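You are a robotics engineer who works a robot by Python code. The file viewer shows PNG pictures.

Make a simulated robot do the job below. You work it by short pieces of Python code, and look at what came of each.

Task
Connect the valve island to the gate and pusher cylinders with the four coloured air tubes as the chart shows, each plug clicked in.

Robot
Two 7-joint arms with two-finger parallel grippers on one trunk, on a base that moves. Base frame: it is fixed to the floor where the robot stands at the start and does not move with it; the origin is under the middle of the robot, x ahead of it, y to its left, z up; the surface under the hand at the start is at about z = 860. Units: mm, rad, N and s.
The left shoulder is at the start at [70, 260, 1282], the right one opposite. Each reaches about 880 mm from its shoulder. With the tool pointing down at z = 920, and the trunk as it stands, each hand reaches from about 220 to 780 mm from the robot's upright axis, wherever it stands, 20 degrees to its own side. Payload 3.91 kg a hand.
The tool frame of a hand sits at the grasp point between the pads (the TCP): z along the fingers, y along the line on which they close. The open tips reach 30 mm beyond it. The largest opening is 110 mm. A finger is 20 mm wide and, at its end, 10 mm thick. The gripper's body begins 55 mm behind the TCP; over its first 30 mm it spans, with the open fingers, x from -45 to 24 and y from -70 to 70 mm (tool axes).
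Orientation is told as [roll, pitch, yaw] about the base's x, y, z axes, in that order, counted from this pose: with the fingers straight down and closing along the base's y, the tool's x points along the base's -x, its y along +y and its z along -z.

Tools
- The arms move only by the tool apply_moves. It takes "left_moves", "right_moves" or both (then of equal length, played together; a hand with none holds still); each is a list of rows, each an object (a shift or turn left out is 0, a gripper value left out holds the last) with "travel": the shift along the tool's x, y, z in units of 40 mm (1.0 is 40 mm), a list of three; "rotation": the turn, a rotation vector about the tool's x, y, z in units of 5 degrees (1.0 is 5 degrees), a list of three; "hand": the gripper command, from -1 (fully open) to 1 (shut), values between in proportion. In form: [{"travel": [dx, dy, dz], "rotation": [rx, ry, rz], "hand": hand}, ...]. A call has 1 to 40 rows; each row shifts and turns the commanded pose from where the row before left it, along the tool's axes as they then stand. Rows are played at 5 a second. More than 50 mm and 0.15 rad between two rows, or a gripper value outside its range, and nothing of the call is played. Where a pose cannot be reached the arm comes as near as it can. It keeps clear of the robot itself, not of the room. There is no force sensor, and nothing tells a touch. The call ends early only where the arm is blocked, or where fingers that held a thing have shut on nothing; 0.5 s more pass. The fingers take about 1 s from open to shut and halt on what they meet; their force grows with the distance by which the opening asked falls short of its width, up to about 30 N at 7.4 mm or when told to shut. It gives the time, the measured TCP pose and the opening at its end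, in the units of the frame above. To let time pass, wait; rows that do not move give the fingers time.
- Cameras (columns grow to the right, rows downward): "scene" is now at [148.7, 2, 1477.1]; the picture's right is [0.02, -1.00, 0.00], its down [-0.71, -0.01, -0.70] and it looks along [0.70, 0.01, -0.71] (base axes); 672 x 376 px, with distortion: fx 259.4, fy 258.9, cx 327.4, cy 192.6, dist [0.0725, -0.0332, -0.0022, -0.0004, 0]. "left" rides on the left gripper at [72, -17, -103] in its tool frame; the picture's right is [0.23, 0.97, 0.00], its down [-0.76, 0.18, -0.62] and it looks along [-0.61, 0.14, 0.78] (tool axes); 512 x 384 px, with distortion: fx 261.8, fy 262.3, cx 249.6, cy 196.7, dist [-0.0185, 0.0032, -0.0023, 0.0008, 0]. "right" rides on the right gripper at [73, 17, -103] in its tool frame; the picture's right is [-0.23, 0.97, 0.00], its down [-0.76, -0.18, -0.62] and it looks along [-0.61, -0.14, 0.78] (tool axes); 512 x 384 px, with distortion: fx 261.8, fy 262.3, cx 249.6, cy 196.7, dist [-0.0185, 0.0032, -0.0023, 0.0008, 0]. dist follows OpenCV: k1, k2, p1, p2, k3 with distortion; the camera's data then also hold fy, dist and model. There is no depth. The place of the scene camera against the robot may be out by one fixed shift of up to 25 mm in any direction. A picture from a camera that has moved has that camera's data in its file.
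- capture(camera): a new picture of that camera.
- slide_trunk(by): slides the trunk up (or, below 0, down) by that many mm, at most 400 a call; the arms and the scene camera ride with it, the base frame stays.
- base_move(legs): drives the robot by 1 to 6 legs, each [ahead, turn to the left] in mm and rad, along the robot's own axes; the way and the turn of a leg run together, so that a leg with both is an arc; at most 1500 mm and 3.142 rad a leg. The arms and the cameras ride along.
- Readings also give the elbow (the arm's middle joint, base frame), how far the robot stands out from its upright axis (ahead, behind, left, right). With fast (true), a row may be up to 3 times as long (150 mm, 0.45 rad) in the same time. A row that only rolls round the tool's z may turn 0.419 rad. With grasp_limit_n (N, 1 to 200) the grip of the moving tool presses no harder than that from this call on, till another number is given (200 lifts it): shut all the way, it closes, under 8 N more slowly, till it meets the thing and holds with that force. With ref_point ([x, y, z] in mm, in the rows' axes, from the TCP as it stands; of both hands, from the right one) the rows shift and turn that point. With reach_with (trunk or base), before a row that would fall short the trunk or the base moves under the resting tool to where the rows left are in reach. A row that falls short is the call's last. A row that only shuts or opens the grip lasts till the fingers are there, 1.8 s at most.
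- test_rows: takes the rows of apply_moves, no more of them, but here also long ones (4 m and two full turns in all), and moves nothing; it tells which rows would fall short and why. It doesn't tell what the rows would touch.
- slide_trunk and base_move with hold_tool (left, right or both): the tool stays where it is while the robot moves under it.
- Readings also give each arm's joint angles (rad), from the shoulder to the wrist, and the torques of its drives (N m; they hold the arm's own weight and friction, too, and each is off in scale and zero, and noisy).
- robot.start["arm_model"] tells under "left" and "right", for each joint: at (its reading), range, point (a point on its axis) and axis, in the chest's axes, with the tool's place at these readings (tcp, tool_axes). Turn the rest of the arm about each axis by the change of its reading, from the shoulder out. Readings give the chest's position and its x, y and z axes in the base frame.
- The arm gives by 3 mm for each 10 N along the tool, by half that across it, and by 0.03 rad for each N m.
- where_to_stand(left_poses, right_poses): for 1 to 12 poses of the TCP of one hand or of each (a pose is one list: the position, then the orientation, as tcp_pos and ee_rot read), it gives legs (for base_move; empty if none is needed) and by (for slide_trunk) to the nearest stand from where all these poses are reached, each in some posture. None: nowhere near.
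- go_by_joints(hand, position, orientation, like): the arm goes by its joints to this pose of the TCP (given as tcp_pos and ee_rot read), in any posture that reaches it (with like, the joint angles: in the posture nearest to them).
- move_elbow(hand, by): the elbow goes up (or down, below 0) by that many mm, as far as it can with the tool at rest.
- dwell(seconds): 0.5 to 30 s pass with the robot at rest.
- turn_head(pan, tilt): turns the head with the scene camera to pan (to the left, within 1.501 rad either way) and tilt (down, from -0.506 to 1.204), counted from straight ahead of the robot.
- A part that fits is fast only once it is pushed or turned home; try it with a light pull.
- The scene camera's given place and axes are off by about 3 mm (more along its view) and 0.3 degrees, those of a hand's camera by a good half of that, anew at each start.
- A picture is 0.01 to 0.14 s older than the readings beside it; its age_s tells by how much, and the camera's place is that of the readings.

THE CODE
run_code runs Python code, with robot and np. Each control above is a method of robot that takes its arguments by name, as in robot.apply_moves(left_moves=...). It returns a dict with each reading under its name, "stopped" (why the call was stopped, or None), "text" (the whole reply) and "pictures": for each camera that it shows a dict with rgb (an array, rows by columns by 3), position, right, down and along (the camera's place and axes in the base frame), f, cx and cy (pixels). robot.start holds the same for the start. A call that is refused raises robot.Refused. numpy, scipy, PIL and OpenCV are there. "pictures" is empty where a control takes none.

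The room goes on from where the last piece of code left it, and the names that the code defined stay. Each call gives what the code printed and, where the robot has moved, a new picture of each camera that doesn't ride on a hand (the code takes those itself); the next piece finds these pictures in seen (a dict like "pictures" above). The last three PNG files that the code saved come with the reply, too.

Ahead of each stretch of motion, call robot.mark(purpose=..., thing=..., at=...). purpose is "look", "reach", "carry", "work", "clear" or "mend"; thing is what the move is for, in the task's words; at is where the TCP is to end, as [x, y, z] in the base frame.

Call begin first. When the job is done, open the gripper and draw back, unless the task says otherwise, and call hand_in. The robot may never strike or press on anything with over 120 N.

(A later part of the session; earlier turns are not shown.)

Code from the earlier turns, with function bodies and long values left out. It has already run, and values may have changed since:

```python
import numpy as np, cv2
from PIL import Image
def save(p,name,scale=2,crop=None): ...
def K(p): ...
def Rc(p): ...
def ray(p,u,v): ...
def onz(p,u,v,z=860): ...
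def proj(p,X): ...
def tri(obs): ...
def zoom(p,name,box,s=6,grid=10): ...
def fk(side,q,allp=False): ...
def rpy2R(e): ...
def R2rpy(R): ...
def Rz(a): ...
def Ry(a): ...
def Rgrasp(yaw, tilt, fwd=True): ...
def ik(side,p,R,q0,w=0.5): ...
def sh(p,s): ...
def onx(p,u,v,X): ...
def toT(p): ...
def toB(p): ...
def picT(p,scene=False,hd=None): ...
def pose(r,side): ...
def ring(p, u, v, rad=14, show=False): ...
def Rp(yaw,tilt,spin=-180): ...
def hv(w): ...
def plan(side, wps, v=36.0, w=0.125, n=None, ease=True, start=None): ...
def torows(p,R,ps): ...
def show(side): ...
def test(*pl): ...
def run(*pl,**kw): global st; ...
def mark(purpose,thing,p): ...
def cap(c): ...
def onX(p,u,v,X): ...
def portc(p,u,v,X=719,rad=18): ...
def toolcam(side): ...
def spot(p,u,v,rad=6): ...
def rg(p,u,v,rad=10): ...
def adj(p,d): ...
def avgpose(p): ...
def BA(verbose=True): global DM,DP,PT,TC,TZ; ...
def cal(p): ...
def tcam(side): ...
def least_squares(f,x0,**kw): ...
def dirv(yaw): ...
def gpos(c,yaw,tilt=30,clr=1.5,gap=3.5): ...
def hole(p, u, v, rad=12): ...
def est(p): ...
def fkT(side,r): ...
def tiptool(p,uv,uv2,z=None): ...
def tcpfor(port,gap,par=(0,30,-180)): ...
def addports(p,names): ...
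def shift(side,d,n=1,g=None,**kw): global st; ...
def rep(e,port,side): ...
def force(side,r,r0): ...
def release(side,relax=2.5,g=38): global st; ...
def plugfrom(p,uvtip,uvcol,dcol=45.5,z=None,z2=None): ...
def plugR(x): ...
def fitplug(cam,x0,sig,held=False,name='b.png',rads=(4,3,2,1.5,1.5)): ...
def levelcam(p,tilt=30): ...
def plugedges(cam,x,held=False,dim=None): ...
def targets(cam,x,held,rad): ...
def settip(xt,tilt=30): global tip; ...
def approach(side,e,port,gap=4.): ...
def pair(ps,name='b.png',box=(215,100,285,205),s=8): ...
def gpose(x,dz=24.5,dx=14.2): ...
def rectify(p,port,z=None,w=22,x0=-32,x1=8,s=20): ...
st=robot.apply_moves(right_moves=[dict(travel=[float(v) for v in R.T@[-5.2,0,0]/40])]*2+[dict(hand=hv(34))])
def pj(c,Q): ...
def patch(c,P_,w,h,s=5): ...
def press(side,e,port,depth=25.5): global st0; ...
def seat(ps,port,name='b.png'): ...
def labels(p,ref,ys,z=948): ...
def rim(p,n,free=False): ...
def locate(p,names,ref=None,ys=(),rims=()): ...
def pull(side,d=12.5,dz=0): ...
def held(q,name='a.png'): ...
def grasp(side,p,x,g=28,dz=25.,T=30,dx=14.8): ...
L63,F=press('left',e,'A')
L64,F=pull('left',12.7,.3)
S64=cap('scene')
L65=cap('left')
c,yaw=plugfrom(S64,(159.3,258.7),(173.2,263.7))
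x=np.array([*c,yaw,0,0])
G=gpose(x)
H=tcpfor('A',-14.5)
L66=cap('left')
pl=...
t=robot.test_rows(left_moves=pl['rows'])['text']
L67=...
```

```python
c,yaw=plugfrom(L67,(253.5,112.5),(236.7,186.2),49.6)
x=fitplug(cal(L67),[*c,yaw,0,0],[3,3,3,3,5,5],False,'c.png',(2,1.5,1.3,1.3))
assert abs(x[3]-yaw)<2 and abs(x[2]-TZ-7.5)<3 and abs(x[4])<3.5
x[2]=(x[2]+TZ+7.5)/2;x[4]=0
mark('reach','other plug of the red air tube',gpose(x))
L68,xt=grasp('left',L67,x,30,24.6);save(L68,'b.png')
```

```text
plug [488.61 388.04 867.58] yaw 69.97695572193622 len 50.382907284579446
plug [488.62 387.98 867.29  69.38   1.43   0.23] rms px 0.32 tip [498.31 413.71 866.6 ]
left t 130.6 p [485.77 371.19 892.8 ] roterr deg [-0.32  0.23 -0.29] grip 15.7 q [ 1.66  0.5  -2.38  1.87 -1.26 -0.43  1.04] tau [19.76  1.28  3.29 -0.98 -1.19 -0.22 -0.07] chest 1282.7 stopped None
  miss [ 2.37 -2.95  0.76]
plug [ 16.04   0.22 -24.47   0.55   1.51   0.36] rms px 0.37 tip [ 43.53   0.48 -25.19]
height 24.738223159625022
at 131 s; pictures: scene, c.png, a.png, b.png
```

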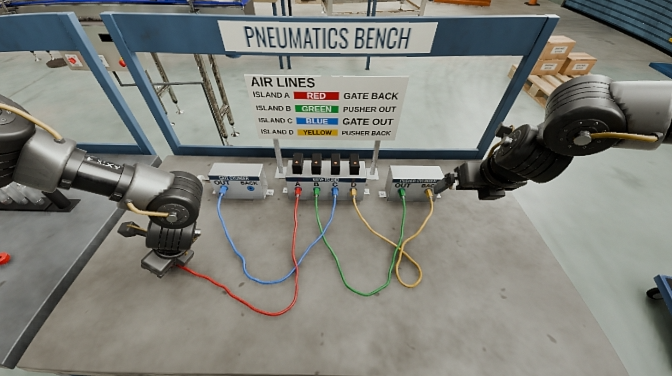

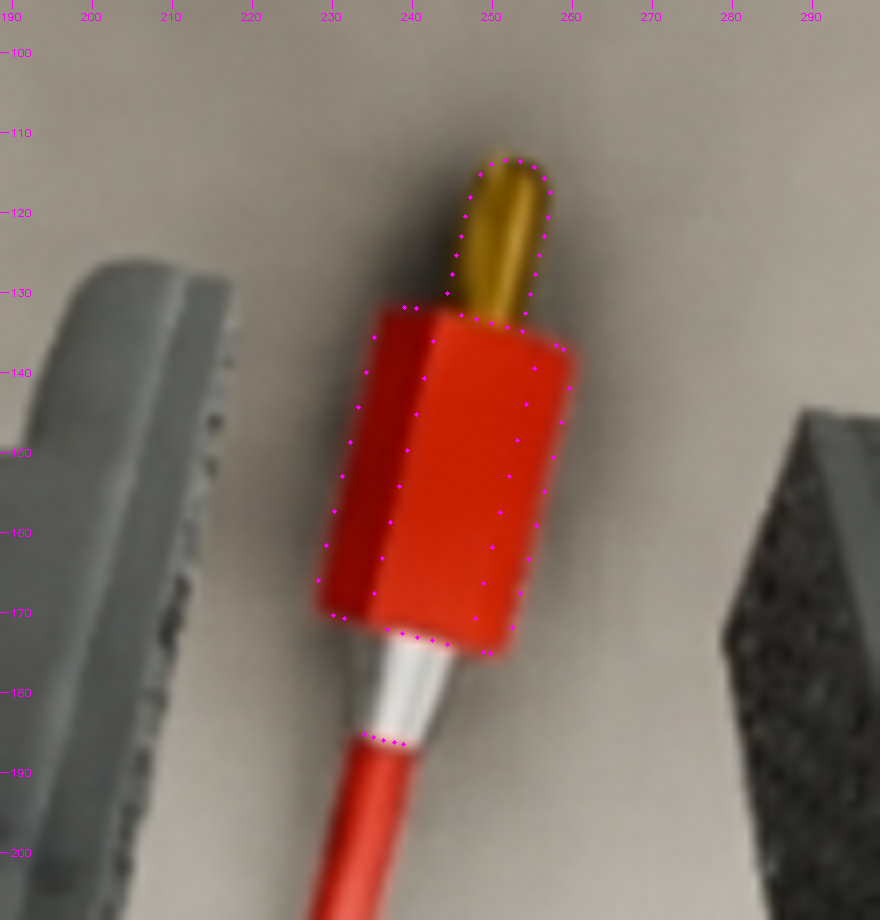

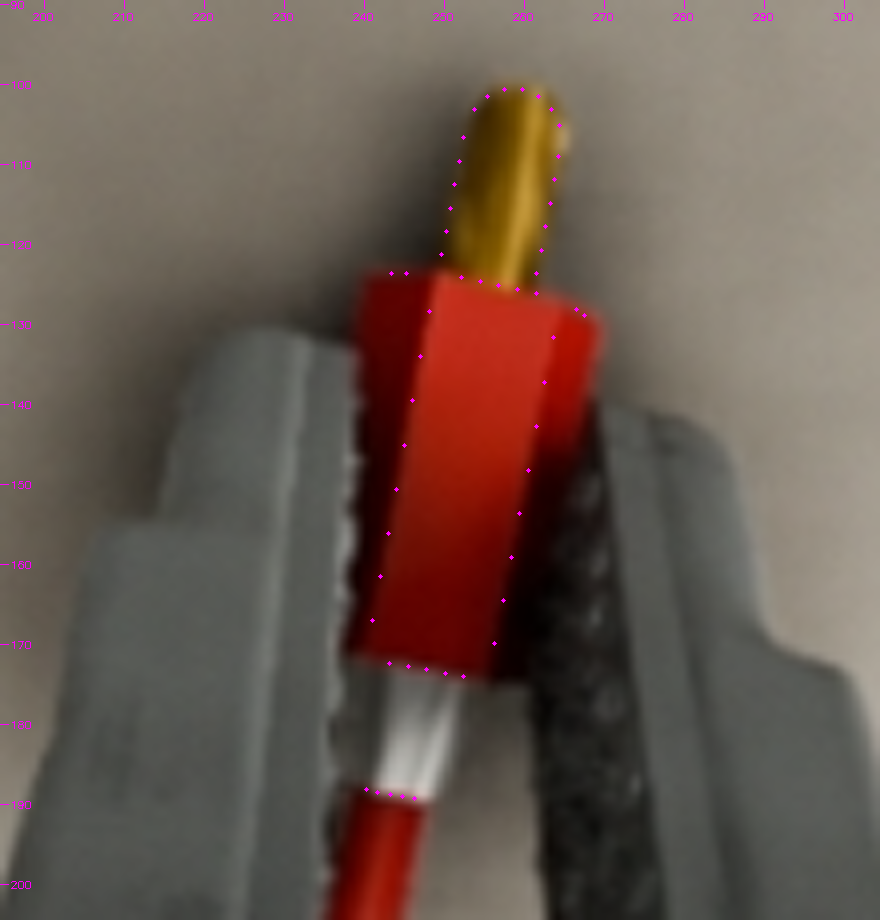

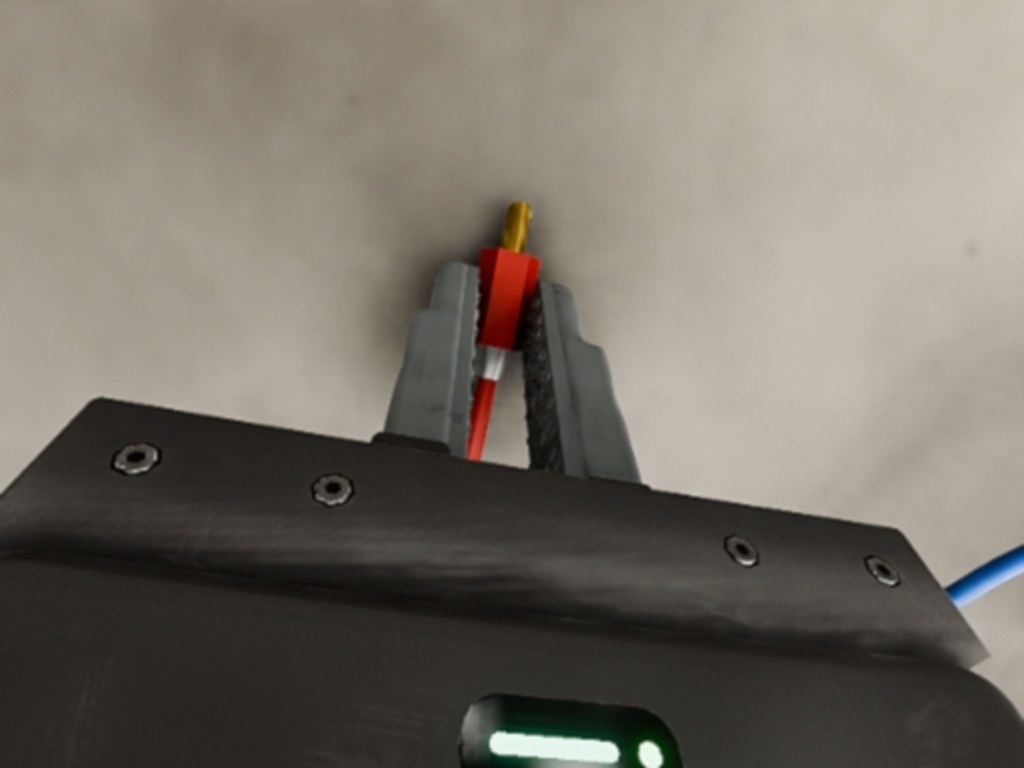

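```python
settip(xt);e=est(L68);par=(0.,30,-180)
pl=plan('left',[(e[0]+[8,-4,32],(65,30,-180),0),([565,280,975],(22,30,-180),0),(tcpfor('GB',42,par)+[0,0,3],par,0),(tcpfor('GB',22,par),par,0)],start=e,v=28)
t=robot.test_rows(left_moves=pl['rows'])['text'];print(len(pl['rows']),t)
if 'every row is in reach' in t:
    mark('carry','red air tube plug to gate cylinder port BACK',tcpfor('GB',-14.5))
    run(pl)
    L69=cap('left');save(L69,'a.png')
    xt=fitplug(levelcam(L69),xt,[3,1,3,2,5,5],True,'b.png',(2,1.5,1.3,1.3));settip(xt)
    e=locate(L69,['GB'],rims=['GB','GO']);rep(e,'GB','left')
```

```text
14 every row is in reach
left t 134.1 p [652.7 227.2 935.5] roterr deg [ 0.    0.26 -0.08] grip 15.7 q [ 1.64  0.48 -2.13  1.58 -0.79 -0.4  -0.52] tau [22.14  1.    5.72 -1.92  0.22 -0.44 -0.02] chest 1282.7 stopped None
  miss [-0.27 -0.29  0.36]
plug [ 15.98   0.39 -24.47   1.06   0.98   1.11] rms px 0.49 tip [ 43.47   0.9  -24.93]
 rim GB [-0.03 -0.04] 10.97 0.08
 rim GO [-0.14  0.96] 10.98 0.13
fit [ 0.37  0.85  0.99 -0.29  0.34 -0.35] [ 0.09 -0.29 -0.07 -0.32  0.03  1.09]
tcp [651.65 227.71 935.57] rot [0.03 0.2  0.04] tip-port [-23.47   0.67   0.53] fk [652.29 228.35 935.79]
at 134 s; pictures: scene, a.png, b.png
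```

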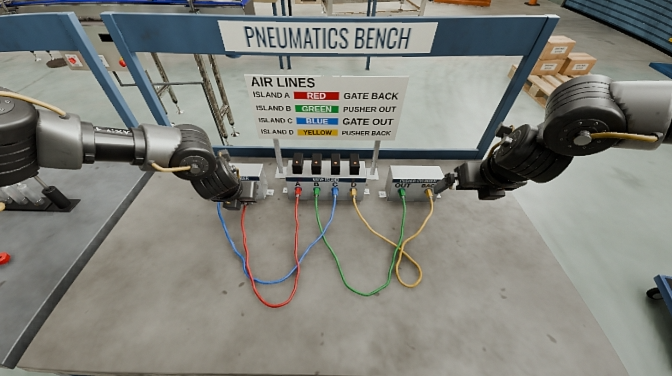

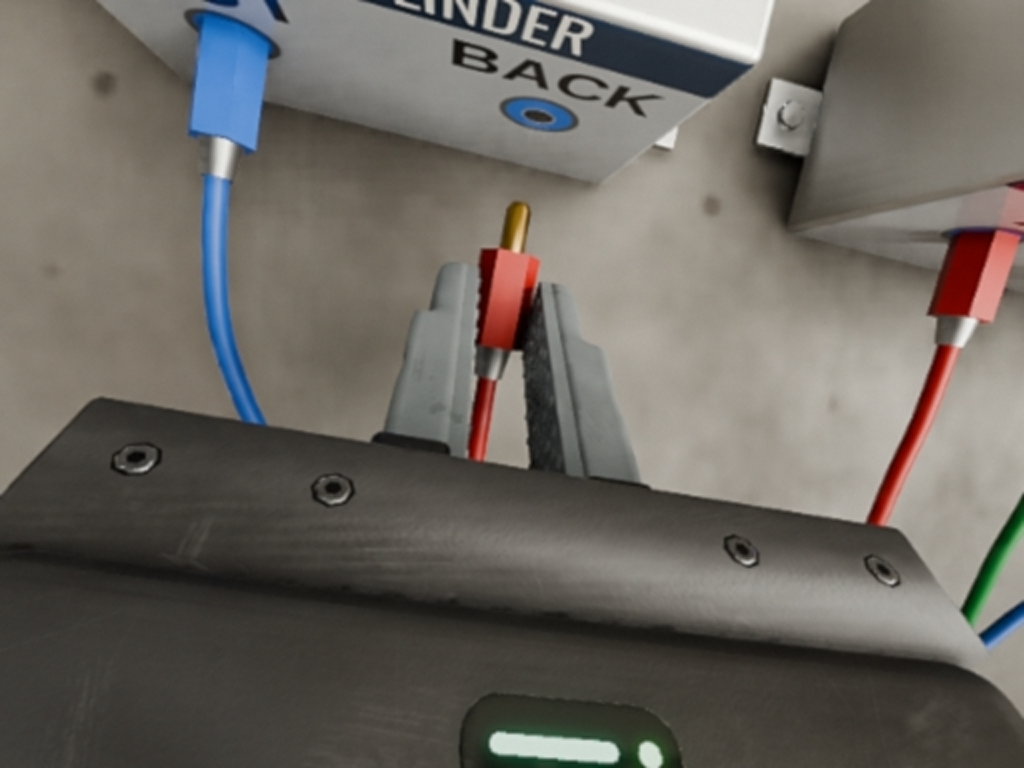

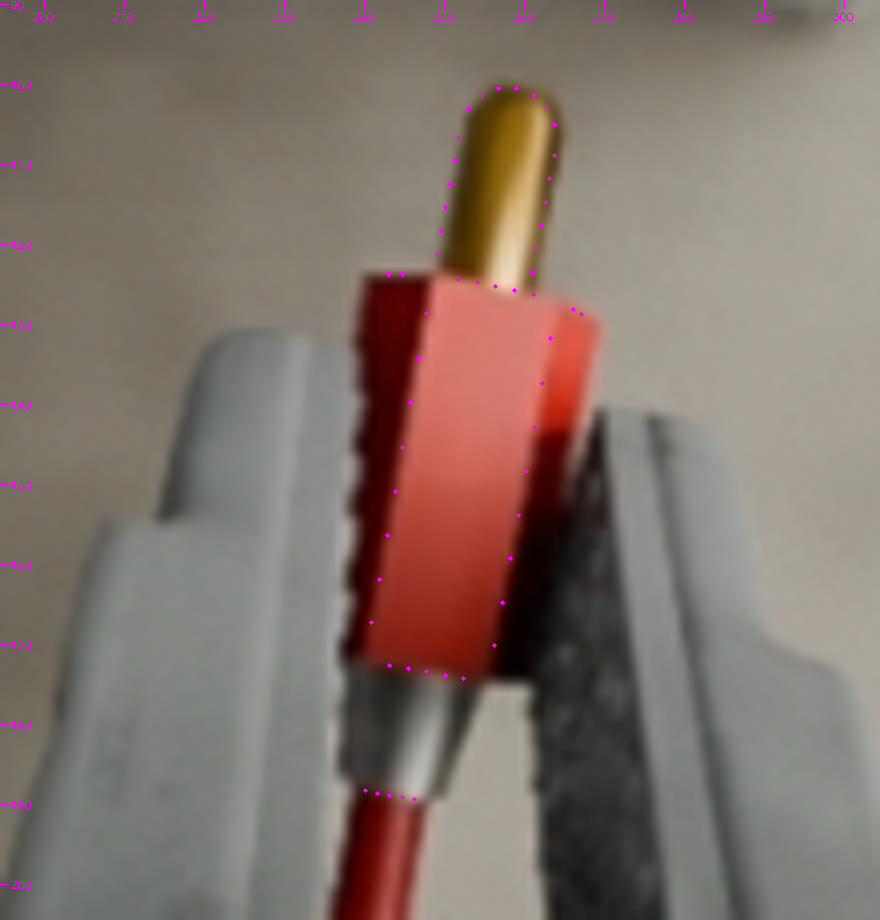

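```python
tip=Rp(0,30).T@np.array([43.5,.4,-25.0])
approach('left',e,'GB')
L70=cap('left');save(L70,'a.png')
e=locate(L70,['GB'],rims=['GB','GO']);rep(e,'GB','left');seat([L70],'GB')
```

```text
left t 135.1 p [671.66 227.73 935.8 ] roterr deg [ 0.1   0.26 -0.02] grip 15.7 q [ 1.64  0.45 -2.15  1.49 -0.77 -0.34 -0.56] tau [23.4   2.28  5.86 -2.34  0.23 -0.5  -0.04] chest 1282.4 stopped None
 rim GB [-0.2 -0. ] 11.01 0.09
 rim GO [-0.64  1.81] 10.9 0.07
fit [ 1.39 -0.18  0.19  0.05  0.52 -0.34] [ 0.57 -0.49 -0.52 -0.4  -0.11  1.24]
tcp [672.4  227.2  936.19] rot [0.1  0.19 0.08] tip-port [-2.68 -0.28  1.1 ] fk [673.05 227.16 936.57]
at 135 s; pictures: scene, a.png, b.png
```

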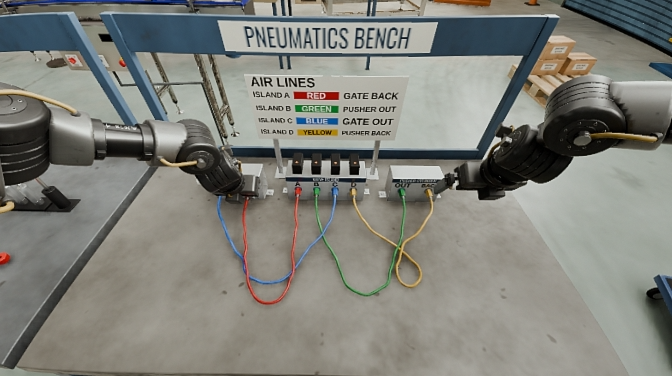

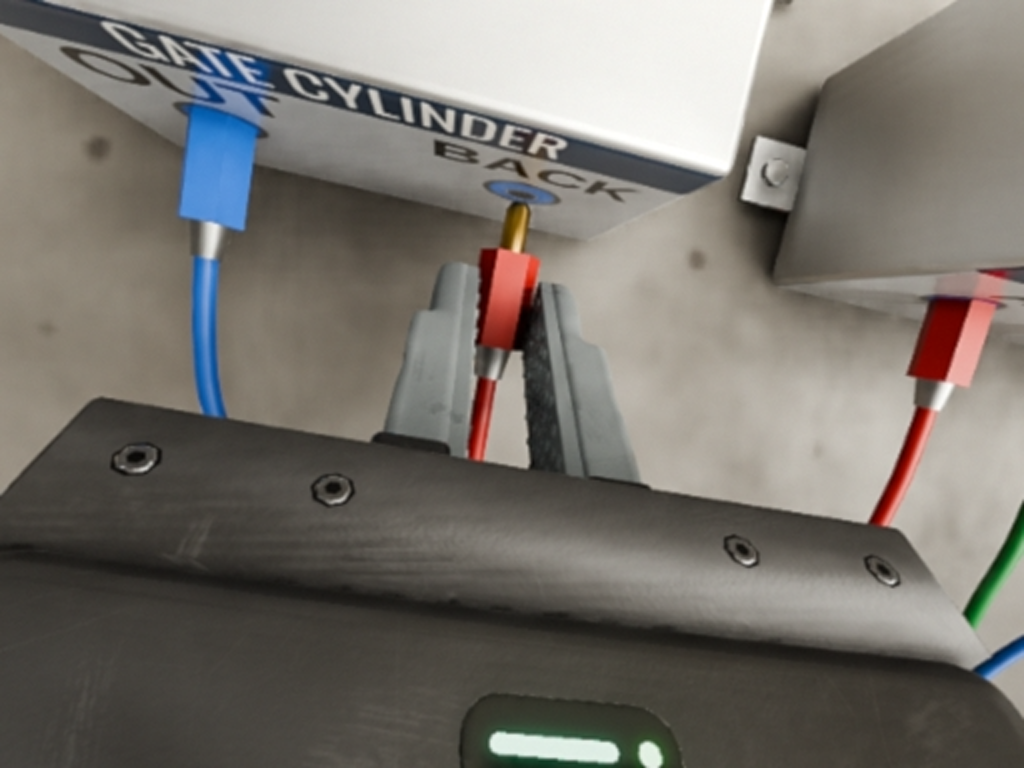

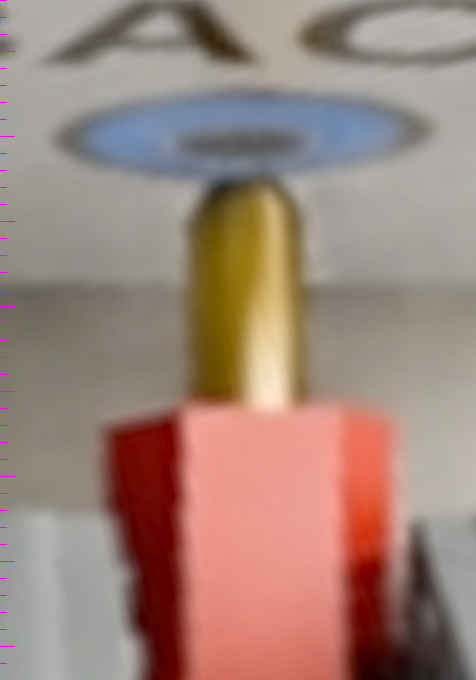

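```python
mark('work','red air tube plug pressed home in gate port BACK',tcpfor('GB',-14.5))
L71,F=press('left',e,'GB');seat([L70,L71],'GB')
```

```text
left t 136.9 p [690.02 228.17 934.8 ] roterr deg [ 0.16  1.41 -0.34] grip 15.7 q [ 1.62  0.41 -2.14  1.37 -0.76 -0.26 -0.61] tau [30.21  3.53  7.99 -9.61  2.82 -3.43  0.04] chest 1282.3 stopped None
force [20.15  0.82 -2.  ]
at 137 s; pictures: scene, b.png
```

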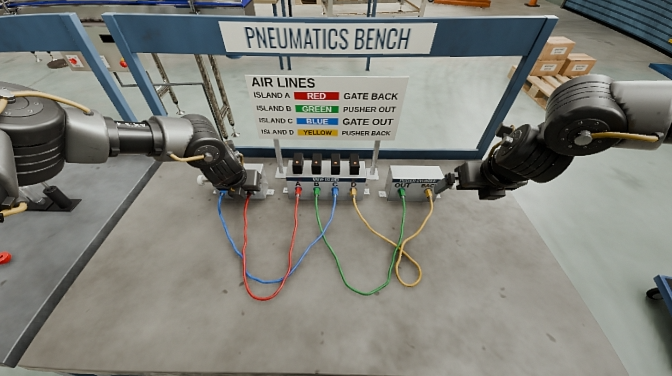

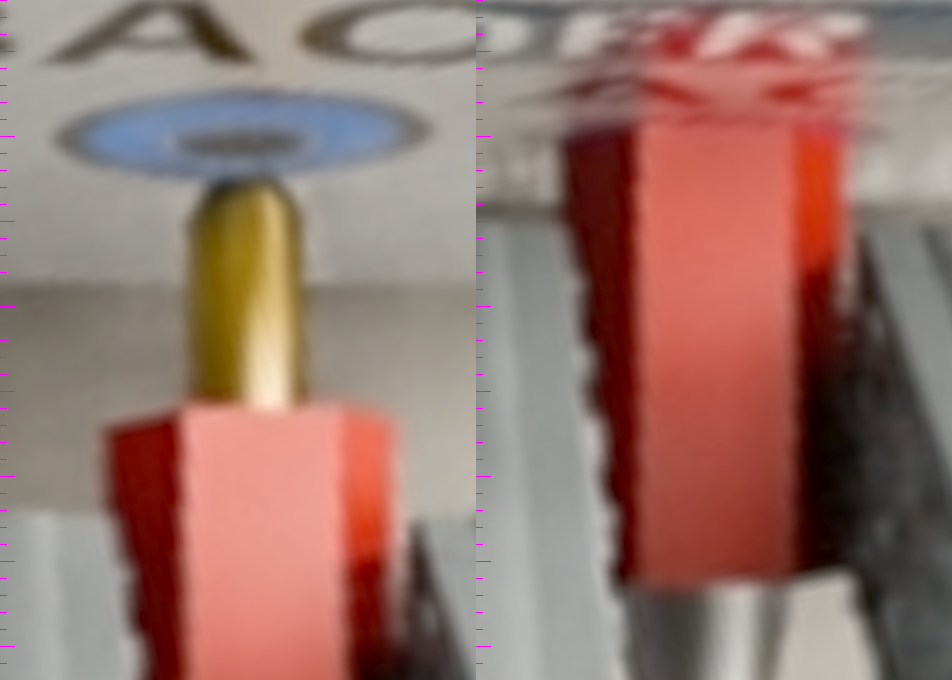

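```python
mark('work','light pull on the red plug in gate port BACK',tcpfor('GB',-14.5))
L72,F=pull('left',13,.3);seat([L71,L72],'GB')
```

```text
left t 137.6 p [688.35 228.18 934.3 ] roterr deg [ 0.15  0.21 -0.17] grip 15.7 q [ 1.63  0.43 -2.14  1.41 -0.76 -0.31 -0.6 ] tau [21.86  2.54  4.97 -1.19 -0.44  0.   -0.08] chest 1282.2 stopped None
force [-3.7   0.59 -0.19]
at 138 s; pictures: scene, b.png
```

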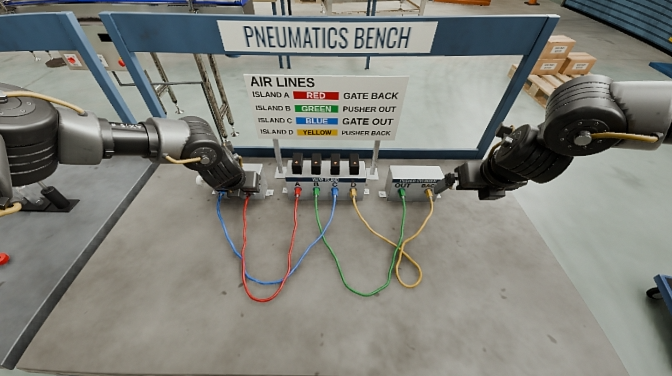

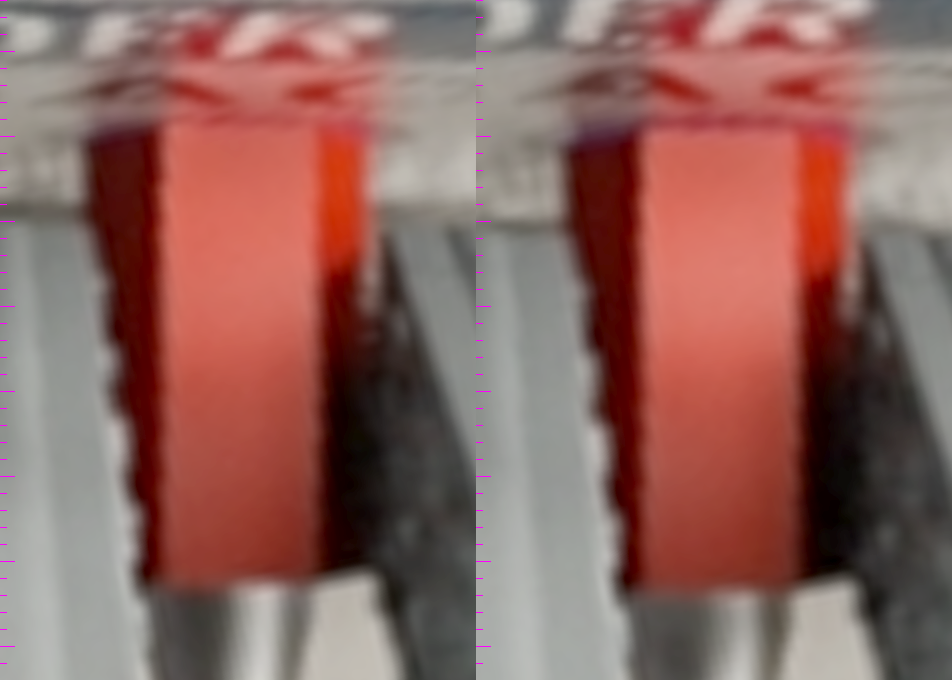

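```python
H=tcpfor('GB',-14.5);RL=np.array([600,205,1050.])
mark('clear','red air tube plug in gate port BACK',RL)
release('left',2.0,38)
L73=cap('left')
pl=plan('left',[(H+[-20,0,36],(0,30,-180),38),(RL,(0,30,-180),110)],v=26);run(pl)
L74=cap('left');R74=cap('right');S74=cap('scene')
Image.fromarray(cv2.resize(np.hstack([L74['rgb'],R74['rgb']]),None,fx=1.6,fy=1.6,interpolation=cv2.INTER_CUBIC)).save('a.png')
r1=np.hstack([rectify(p,n,w=15,s=11,x0=-40) for p,n in((L74,'GO'),(L74,'GB'),(L74,'A'),(L74,'B'))])
r2=np.hstack([rectify(p,n,w=15,s=11,x0=-40) for p,n in((L74,'C'),(R74,'D'),(R74,'PO'),(R74,'PB'))])
Image.fromarray(np.vstack([r1,r2])).save('b.png');zoom(S74,'c.png',(185,60,470,320),4,0)
```

```text
left t 138.7 p [688.53 228.97 935.1 ] roterr deg [ 0.05  0.09 -0.22] grip 37.5 q [ 1.63  0.43 -2.13  1.41 -0.76 -0.3  -0.6 ] tau [23.05  2.57  5.5  -2.33  0.23 -0.4  -0.08] chest 1281.4 stopped None
left t 140.8 p [ 600.08  203.95 1052.3 ] roterr deg [-0.2  -0.14  0.21] grip 109.3 q [ 1.89  0.51 -2.06  1.9  -1.06 -0.36 -0.21] tau [20.52  1.05  6.44 -2.63 -0.02 -0.37 -0.09] chest 1281.0 stopped None
  miss [ 0.08 -1.05  2.3 ]
at 141 s; pictures: scene, a.png, b.png, c.png
```

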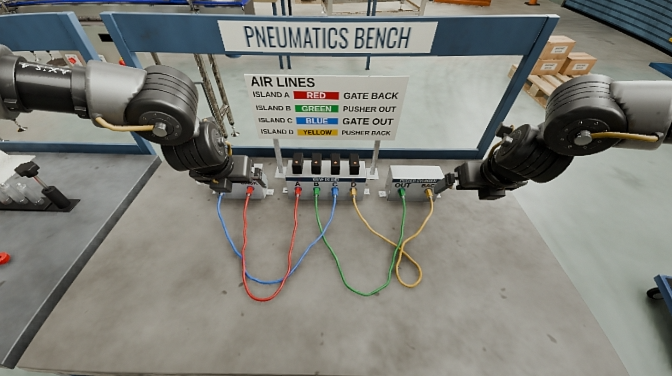

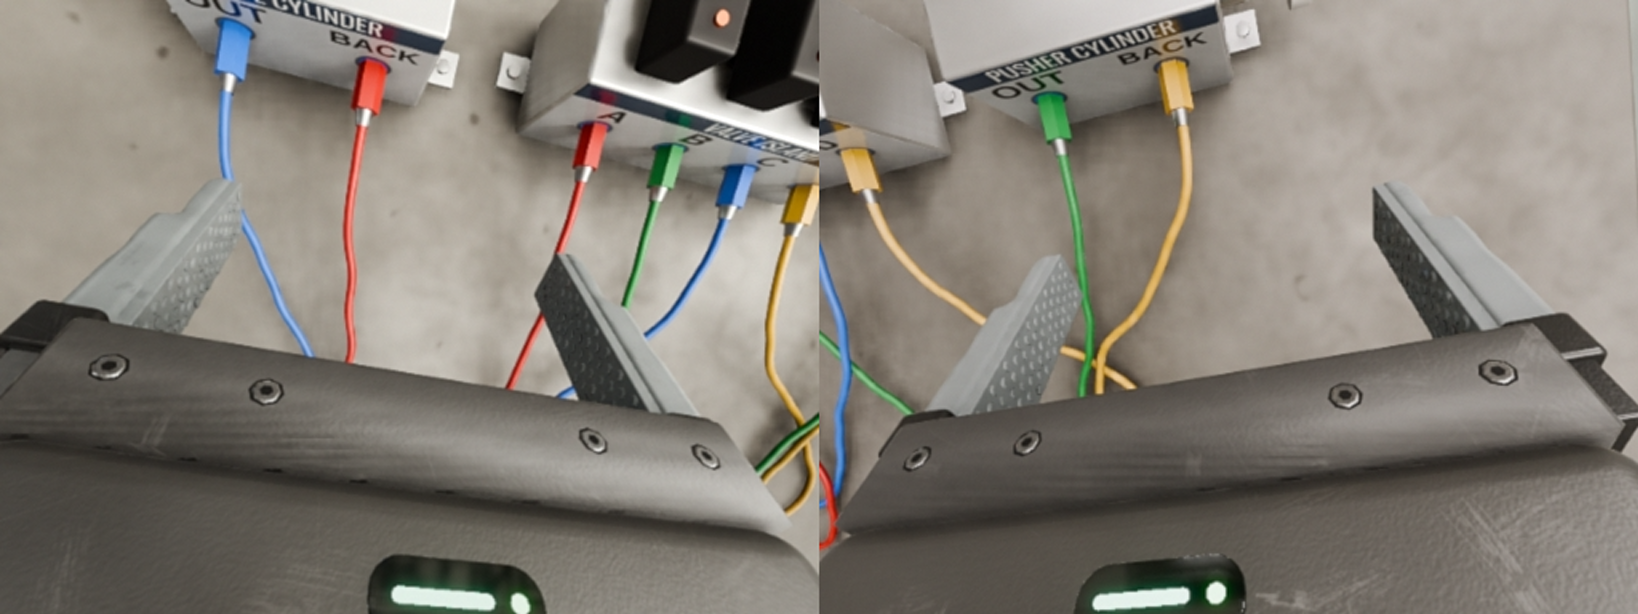

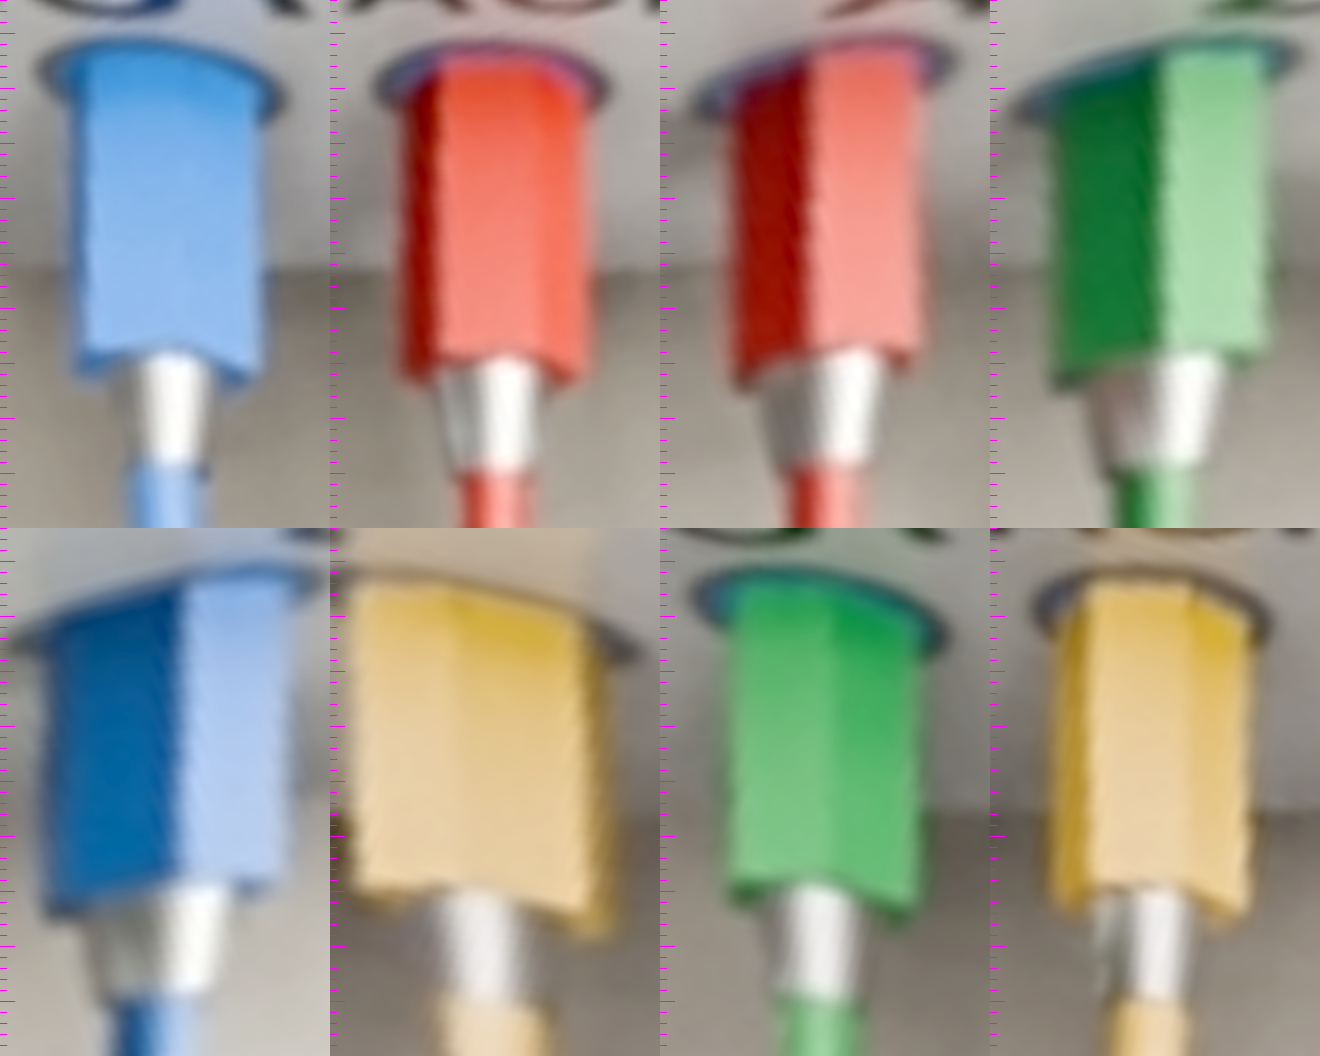

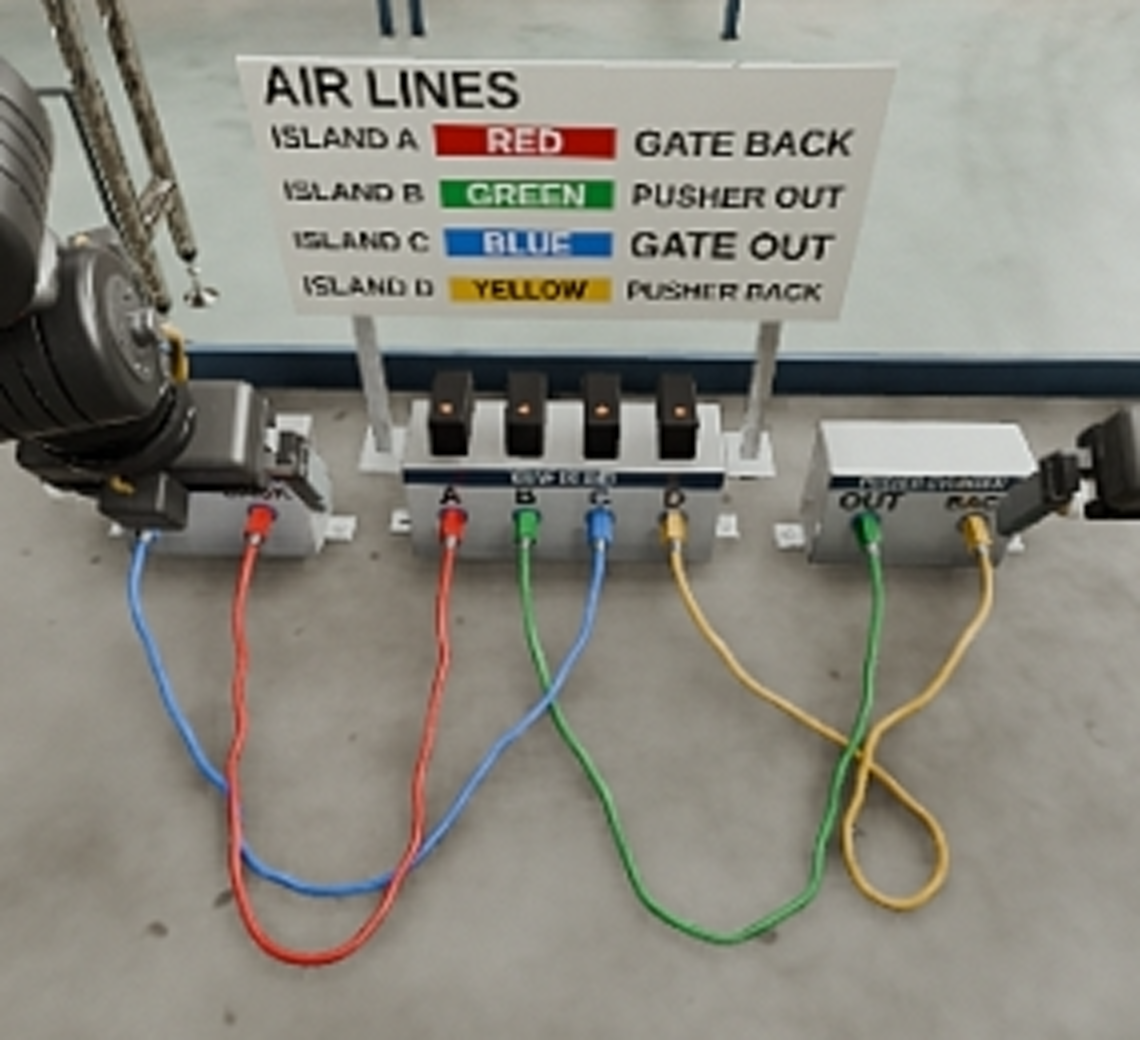

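Request:
hand_in()

```text
Handed in.
```

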